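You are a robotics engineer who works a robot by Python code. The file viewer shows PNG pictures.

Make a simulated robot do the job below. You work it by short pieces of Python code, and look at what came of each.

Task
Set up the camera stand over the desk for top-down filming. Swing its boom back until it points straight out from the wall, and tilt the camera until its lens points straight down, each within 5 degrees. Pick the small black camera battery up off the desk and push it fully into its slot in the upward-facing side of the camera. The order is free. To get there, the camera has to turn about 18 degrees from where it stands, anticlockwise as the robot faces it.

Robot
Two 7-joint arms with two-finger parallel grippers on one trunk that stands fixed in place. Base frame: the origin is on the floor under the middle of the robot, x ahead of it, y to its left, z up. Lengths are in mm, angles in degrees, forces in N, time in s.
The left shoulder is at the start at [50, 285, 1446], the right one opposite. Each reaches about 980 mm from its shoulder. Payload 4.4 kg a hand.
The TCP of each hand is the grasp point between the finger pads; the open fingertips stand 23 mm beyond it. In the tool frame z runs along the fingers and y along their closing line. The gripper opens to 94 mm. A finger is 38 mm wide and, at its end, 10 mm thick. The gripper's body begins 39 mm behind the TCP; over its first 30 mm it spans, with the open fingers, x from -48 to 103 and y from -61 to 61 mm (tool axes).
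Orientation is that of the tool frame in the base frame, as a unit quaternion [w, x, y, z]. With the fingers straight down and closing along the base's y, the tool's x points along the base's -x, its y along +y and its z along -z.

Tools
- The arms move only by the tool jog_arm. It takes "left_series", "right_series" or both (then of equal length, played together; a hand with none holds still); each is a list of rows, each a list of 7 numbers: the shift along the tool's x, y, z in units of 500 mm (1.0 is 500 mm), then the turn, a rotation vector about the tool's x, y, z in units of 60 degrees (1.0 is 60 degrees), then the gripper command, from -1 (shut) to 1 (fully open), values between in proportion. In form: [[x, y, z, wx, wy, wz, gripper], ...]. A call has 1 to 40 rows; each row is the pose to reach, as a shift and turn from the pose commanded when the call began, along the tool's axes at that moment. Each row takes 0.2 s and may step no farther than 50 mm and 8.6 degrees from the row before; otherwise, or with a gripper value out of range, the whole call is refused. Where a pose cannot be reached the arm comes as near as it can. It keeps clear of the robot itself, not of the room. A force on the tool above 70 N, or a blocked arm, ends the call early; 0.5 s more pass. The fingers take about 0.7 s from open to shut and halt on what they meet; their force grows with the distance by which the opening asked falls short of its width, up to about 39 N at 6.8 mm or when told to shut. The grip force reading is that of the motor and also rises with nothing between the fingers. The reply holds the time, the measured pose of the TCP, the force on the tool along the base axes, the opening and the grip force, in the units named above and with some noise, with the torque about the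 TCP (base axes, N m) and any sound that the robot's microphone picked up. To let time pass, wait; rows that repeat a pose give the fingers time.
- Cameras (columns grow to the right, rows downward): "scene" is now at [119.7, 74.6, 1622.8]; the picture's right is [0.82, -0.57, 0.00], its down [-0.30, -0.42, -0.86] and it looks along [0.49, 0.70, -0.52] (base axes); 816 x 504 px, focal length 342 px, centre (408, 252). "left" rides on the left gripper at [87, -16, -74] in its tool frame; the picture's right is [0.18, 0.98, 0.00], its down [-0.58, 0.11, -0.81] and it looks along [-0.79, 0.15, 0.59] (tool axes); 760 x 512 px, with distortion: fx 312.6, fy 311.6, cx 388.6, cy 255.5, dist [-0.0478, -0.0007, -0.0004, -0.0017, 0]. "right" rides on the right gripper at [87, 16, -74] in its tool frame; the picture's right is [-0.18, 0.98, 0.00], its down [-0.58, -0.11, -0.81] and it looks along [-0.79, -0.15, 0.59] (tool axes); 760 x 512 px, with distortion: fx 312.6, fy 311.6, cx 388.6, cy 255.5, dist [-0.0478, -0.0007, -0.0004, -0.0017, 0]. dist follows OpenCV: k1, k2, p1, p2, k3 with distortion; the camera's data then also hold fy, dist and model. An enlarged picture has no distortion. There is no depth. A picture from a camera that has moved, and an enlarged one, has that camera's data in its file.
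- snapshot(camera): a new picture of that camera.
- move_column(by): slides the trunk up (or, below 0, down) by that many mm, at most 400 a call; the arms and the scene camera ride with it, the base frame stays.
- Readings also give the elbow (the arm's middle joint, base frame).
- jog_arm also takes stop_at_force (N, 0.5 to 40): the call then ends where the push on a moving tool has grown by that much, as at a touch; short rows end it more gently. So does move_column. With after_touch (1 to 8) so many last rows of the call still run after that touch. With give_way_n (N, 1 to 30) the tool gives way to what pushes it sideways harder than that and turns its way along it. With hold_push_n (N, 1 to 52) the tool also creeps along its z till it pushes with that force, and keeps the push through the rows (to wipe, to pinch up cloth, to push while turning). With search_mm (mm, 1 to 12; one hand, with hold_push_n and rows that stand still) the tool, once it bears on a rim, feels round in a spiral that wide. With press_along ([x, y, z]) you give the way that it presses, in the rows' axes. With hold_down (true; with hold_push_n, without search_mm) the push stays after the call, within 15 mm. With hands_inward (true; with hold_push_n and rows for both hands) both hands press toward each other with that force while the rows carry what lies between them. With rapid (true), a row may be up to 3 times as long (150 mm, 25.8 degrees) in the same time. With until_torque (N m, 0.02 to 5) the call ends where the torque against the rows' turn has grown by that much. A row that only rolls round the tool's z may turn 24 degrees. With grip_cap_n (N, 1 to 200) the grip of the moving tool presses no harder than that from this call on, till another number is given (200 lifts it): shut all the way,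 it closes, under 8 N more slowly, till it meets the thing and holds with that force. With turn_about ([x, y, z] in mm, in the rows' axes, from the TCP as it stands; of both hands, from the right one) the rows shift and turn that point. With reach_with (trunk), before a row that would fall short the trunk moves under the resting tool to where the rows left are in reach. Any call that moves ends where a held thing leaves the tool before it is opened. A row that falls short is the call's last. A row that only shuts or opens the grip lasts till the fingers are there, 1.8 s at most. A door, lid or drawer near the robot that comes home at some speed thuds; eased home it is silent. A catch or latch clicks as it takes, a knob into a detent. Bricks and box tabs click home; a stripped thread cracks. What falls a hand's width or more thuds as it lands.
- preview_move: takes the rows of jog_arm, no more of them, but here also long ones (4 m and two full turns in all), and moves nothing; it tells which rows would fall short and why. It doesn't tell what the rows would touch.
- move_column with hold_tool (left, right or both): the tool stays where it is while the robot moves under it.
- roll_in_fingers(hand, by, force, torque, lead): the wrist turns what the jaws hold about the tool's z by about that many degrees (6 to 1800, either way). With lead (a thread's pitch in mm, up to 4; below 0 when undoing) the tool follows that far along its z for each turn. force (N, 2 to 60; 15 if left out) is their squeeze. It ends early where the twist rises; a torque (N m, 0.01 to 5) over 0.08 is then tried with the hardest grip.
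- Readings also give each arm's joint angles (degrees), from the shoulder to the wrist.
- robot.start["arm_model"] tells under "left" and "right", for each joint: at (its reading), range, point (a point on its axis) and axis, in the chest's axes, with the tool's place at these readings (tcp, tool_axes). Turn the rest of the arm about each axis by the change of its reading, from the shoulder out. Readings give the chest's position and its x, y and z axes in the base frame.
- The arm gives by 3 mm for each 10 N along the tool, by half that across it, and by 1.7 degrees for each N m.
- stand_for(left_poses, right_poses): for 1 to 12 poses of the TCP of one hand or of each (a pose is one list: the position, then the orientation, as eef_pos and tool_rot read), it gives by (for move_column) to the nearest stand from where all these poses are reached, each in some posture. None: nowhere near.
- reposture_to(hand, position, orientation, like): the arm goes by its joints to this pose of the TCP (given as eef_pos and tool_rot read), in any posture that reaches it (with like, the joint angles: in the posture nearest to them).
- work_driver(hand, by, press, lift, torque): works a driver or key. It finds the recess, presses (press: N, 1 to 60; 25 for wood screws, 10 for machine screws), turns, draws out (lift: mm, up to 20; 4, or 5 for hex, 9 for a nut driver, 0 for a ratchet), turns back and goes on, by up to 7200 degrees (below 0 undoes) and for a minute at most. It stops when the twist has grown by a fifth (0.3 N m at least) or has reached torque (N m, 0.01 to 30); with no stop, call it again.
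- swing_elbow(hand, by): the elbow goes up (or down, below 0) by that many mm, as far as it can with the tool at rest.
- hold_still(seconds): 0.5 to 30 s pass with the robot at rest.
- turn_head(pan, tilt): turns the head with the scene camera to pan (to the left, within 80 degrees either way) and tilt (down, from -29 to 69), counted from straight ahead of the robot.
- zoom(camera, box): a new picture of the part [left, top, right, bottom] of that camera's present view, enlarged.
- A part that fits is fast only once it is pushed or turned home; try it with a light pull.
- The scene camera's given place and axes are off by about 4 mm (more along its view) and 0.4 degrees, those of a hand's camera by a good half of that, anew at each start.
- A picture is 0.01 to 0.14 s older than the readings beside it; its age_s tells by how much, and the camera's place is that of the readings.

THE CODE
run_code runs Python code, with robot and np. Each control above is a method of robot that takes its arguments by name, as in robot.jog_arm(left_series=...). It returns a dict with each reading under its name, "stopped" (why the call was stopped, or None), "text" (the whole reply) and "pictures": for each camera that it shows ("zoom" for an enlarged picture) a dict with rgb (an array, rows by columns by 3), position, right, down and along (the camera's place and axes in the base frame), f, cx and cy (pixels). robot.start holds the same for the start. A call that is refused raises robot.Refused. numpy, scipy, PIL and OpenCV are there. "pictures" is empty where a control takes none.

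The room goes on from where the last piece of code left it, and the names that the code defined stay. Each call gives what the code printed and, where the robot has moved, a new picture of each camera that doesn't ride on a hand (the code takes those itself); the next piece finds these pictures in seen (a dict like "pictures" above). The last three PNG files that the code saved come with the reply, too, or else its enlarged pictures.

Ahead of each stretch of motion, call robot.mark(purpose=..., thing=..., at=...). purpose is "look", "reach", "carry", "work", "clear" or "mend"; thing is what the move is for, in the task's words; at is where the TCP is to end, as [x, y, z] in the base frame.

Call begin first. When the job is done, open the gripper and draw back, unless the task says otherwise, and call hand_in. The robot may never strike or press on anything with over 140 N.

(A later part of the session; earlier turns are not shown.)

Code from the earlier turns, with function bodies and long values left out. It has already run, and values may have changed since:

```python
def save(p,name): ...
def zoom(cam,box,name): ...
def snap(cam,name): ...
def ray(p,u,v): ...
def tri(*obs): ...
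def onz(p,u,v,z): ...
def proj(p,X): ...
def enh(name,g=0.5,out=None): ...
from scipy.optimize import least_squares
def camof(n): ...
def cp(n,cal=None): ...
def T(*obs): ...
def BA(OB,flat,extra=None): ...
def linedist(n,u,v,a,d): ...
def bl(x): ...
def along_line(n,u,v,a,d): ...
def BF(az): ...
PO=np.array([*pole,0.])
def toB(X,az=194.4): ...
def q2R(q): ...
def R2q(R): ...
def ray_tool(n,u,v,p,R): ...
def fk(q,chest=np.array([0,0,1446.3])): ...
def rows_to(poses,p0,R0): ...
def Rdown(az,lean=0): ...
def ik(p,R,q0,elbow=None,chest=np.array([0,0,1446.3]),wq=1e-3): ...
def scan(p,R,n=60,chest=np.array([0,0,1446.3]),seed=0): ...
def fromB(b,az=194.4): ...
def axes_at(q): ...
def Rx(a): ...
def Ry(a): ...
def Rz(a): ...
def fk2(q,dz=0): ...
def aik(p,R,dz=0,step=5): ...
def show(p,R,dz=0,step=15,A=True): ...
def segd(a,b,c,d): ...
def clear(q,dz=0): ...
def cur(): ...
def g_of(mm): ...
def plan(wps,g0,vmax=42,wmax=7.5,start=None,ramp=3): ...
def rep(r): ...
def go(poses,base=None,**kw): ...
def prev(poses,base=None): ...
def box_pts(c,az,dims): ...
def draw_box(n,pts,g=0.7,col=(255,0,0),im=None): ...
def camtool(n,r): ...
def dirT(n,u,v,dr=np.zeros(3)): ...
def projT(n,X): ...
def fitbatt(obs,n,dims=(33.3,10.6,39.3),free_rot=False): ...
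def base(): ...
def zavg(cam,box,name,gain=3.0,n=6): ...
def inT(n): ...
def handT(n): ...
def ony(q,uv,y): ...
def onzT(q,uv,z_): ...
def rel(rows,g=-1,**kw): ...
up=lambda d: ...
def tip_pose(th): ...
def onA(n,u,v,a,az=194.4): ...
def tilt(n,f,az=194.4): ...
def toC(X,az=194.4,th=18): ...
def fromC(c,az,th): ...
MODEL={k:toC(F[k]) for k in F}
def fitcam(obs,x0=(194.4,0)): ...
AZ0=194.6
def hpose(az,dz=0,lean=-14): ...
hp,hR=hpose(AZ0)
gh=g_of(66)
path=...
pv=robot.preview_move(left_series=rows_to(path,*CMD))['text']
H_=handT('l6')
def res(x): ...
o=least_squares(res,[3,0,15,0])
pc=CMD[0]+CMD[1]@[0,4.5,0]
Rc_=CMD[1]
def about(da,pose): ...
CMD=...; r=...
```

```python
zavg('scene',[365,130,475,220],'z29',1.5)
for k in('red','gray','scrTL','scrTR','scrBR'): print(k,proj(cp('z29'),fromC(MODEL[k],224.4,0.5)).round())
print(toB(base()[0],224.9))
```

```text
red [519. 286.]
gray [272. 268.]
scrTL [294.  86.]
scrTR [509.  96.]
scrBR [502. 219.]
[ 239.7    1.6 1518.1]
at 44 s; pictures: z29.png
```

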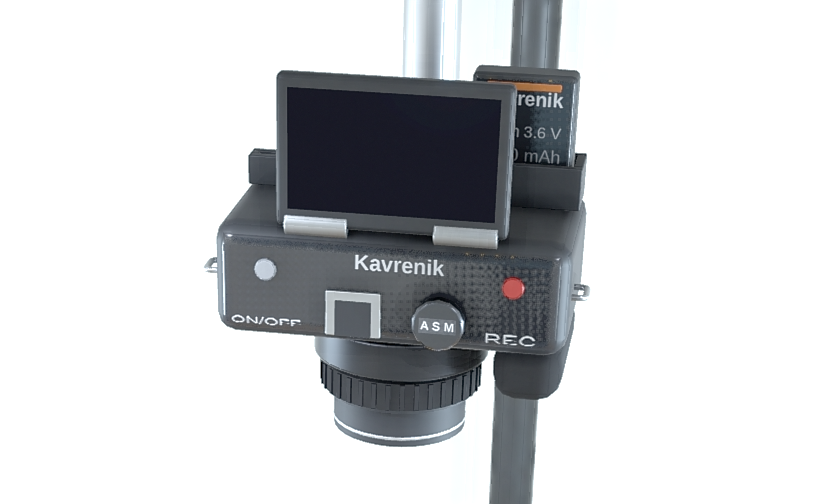

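```python
x=fitcam([('z29','red',(513,288)),('z29','gray',(265.5,269)),('z29','scrTL',(287,87)),('z29','scrTR',(502,99)),('z29','scrBR',(495,222))],(224,0))
tilt('z29',dict(red=(513,288),gray=(265.5,269),TL=(287,87),TR=(502,99),BR=(495,222),BL=(288,208)),x[0])
```

```text
az,tilt,dz [224.14   0.65  -0.72] rms px 0.6 [-1.  0.  0. -0.  1.  0.  0. -0. -0. -1. -1.]
{'red': array([ 482.4,   43.9, 1416.4]), 'gray': array([ 482.4,  -36.1, 1417.3]), 'TL': array([ 480.6,  -28.4, 1474.9]), 'TR': array([ 480.6,   37.8, 1474.4]), 'BR': array([ 480.6,   37.2, 1436.6]), 'BL': array([ 480.6,  -28.7, 1437.2])}
buttons 0.7 screen top 0.4 bottom 0.5 sides 0.9 0.4
at 44 s; pictures: none, as the robot has not moved
```

```python
p0,R0=CMD
e1=p0-R0[:,2]*70; e2=np.array([555,615,1665.])
path=[(p0,R0,g_of(70))]+plan([(e1,R0,1.0),(e2,R0,1.0)],g_of(70),vmax=36,start=CMD)
pv=robot.preview_move(left_series=rows_to(path,*CMD))['text']; print(pv)
if 'every row' in pv:
    robot.mark(purpose='clear',thing='boom',at=[float(a) for a in e2])
    r=go(path,CMD); CMD=(e2,R0)
    zavg('scene',[365,130,475,220],'z30',1.5); zoom('scene',[340,40,520,220],'z31')
```

```text
every row is in reach
time_s: 46.9
left_eef_pos: [554.9, 615.5, 1665.1]
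left_tool_rot: [-0.044, 0.918, 0.377, 0.113]
left_wrist_force: [0.6, 0.4, -0.4]
left_torque: [0.01, 0.02, 0.0]
left_finger_gap: 93.9
left_gripper_force: 0.0
left_joint angles: [-12.9, 135.6, 16.8, 73.8, -56.4, 90.2, 43.8]
left_elbow: [134.6, 575.2, 1736.7]
right_eef_pos: [432.3, 25.8, 1689.2]
right_tool_rot: [0.001, 0.0, 1.0, 0.0]
right_wrist_force: [-0.1, 0.0, 0.1]
right_torque: [0.02, 0.0, 0.0]
right_finger_gap: 94.0
right_gripper_force: 0.1
right_joint angles: [128.0, 10.7, -78.2, 83.7, -52.6, 109.6, -96.2]
right_elbow: [374.3, -344.2, 1704.0]
left joints allow a turn about the tool's z of: [220.0, -130.0]
trunk travel left (down, up): [-525.0, 38.0]
chest position: [-0.5, 0.0, 1444.9]
chest axes: [[1.0, 0.0, -0.0002], [0.0, 1.0, -0.0001], [0.0002, 0.0001, 1.0]]
head pan, tilt: [54.9, 31.2]
at 47 s; pictures: scene, z30.png, z31.png
```

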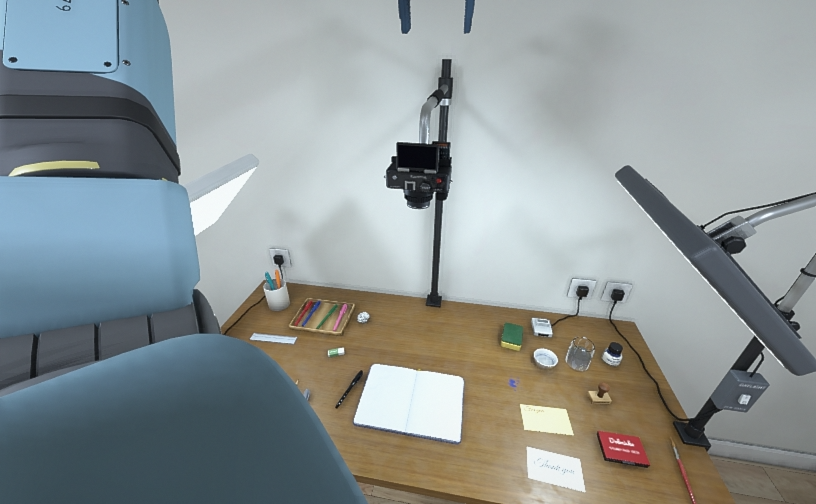

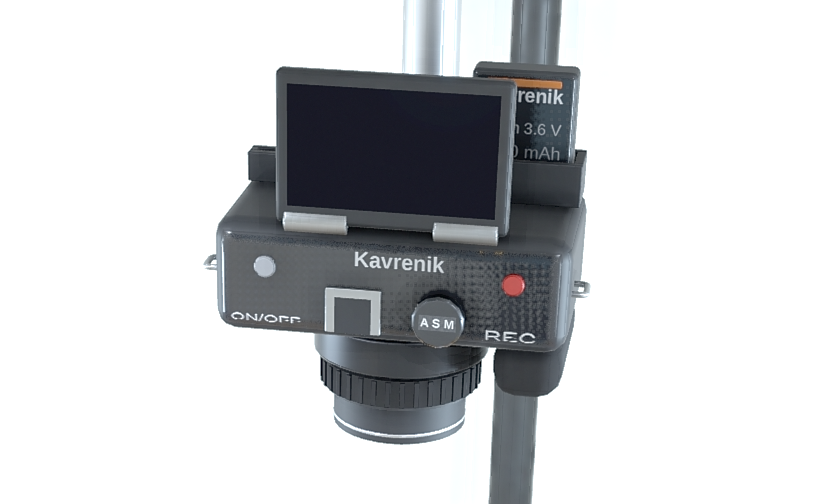

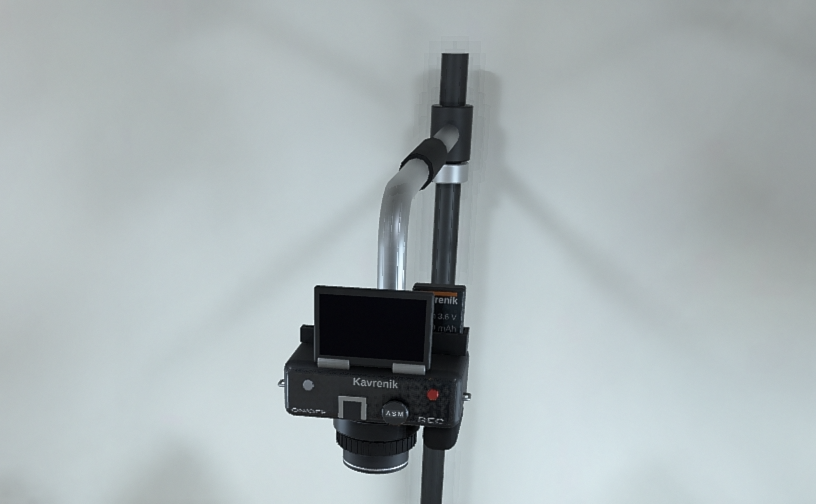

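```python
x=fitcam([('z30','red',(513,285)),('z30','gray',(264.5,266)),('z30','scrTL',(287,83)),('z30','scrTR',(502,96)),('z30','scrBR',(495,219))],(224,0))
X=onA('z31',393,250,392,224.9); print('drop tube off the wall normal, deg',np.degrees(np.arctan2(X[1],X[0])).round(2))
```

```text
az,tilt,dz [224.14   0.79  -0.75] rms px 0.7 [-1.  0.  1. -0.  0.  0.  0. -1. -1. -1. -2.]
drop tube off the wall normal, deg -0.26
at 47 s; pictures: none, as the robot has not moved
```

Request:
hand_in()

```text
Handed in.
```

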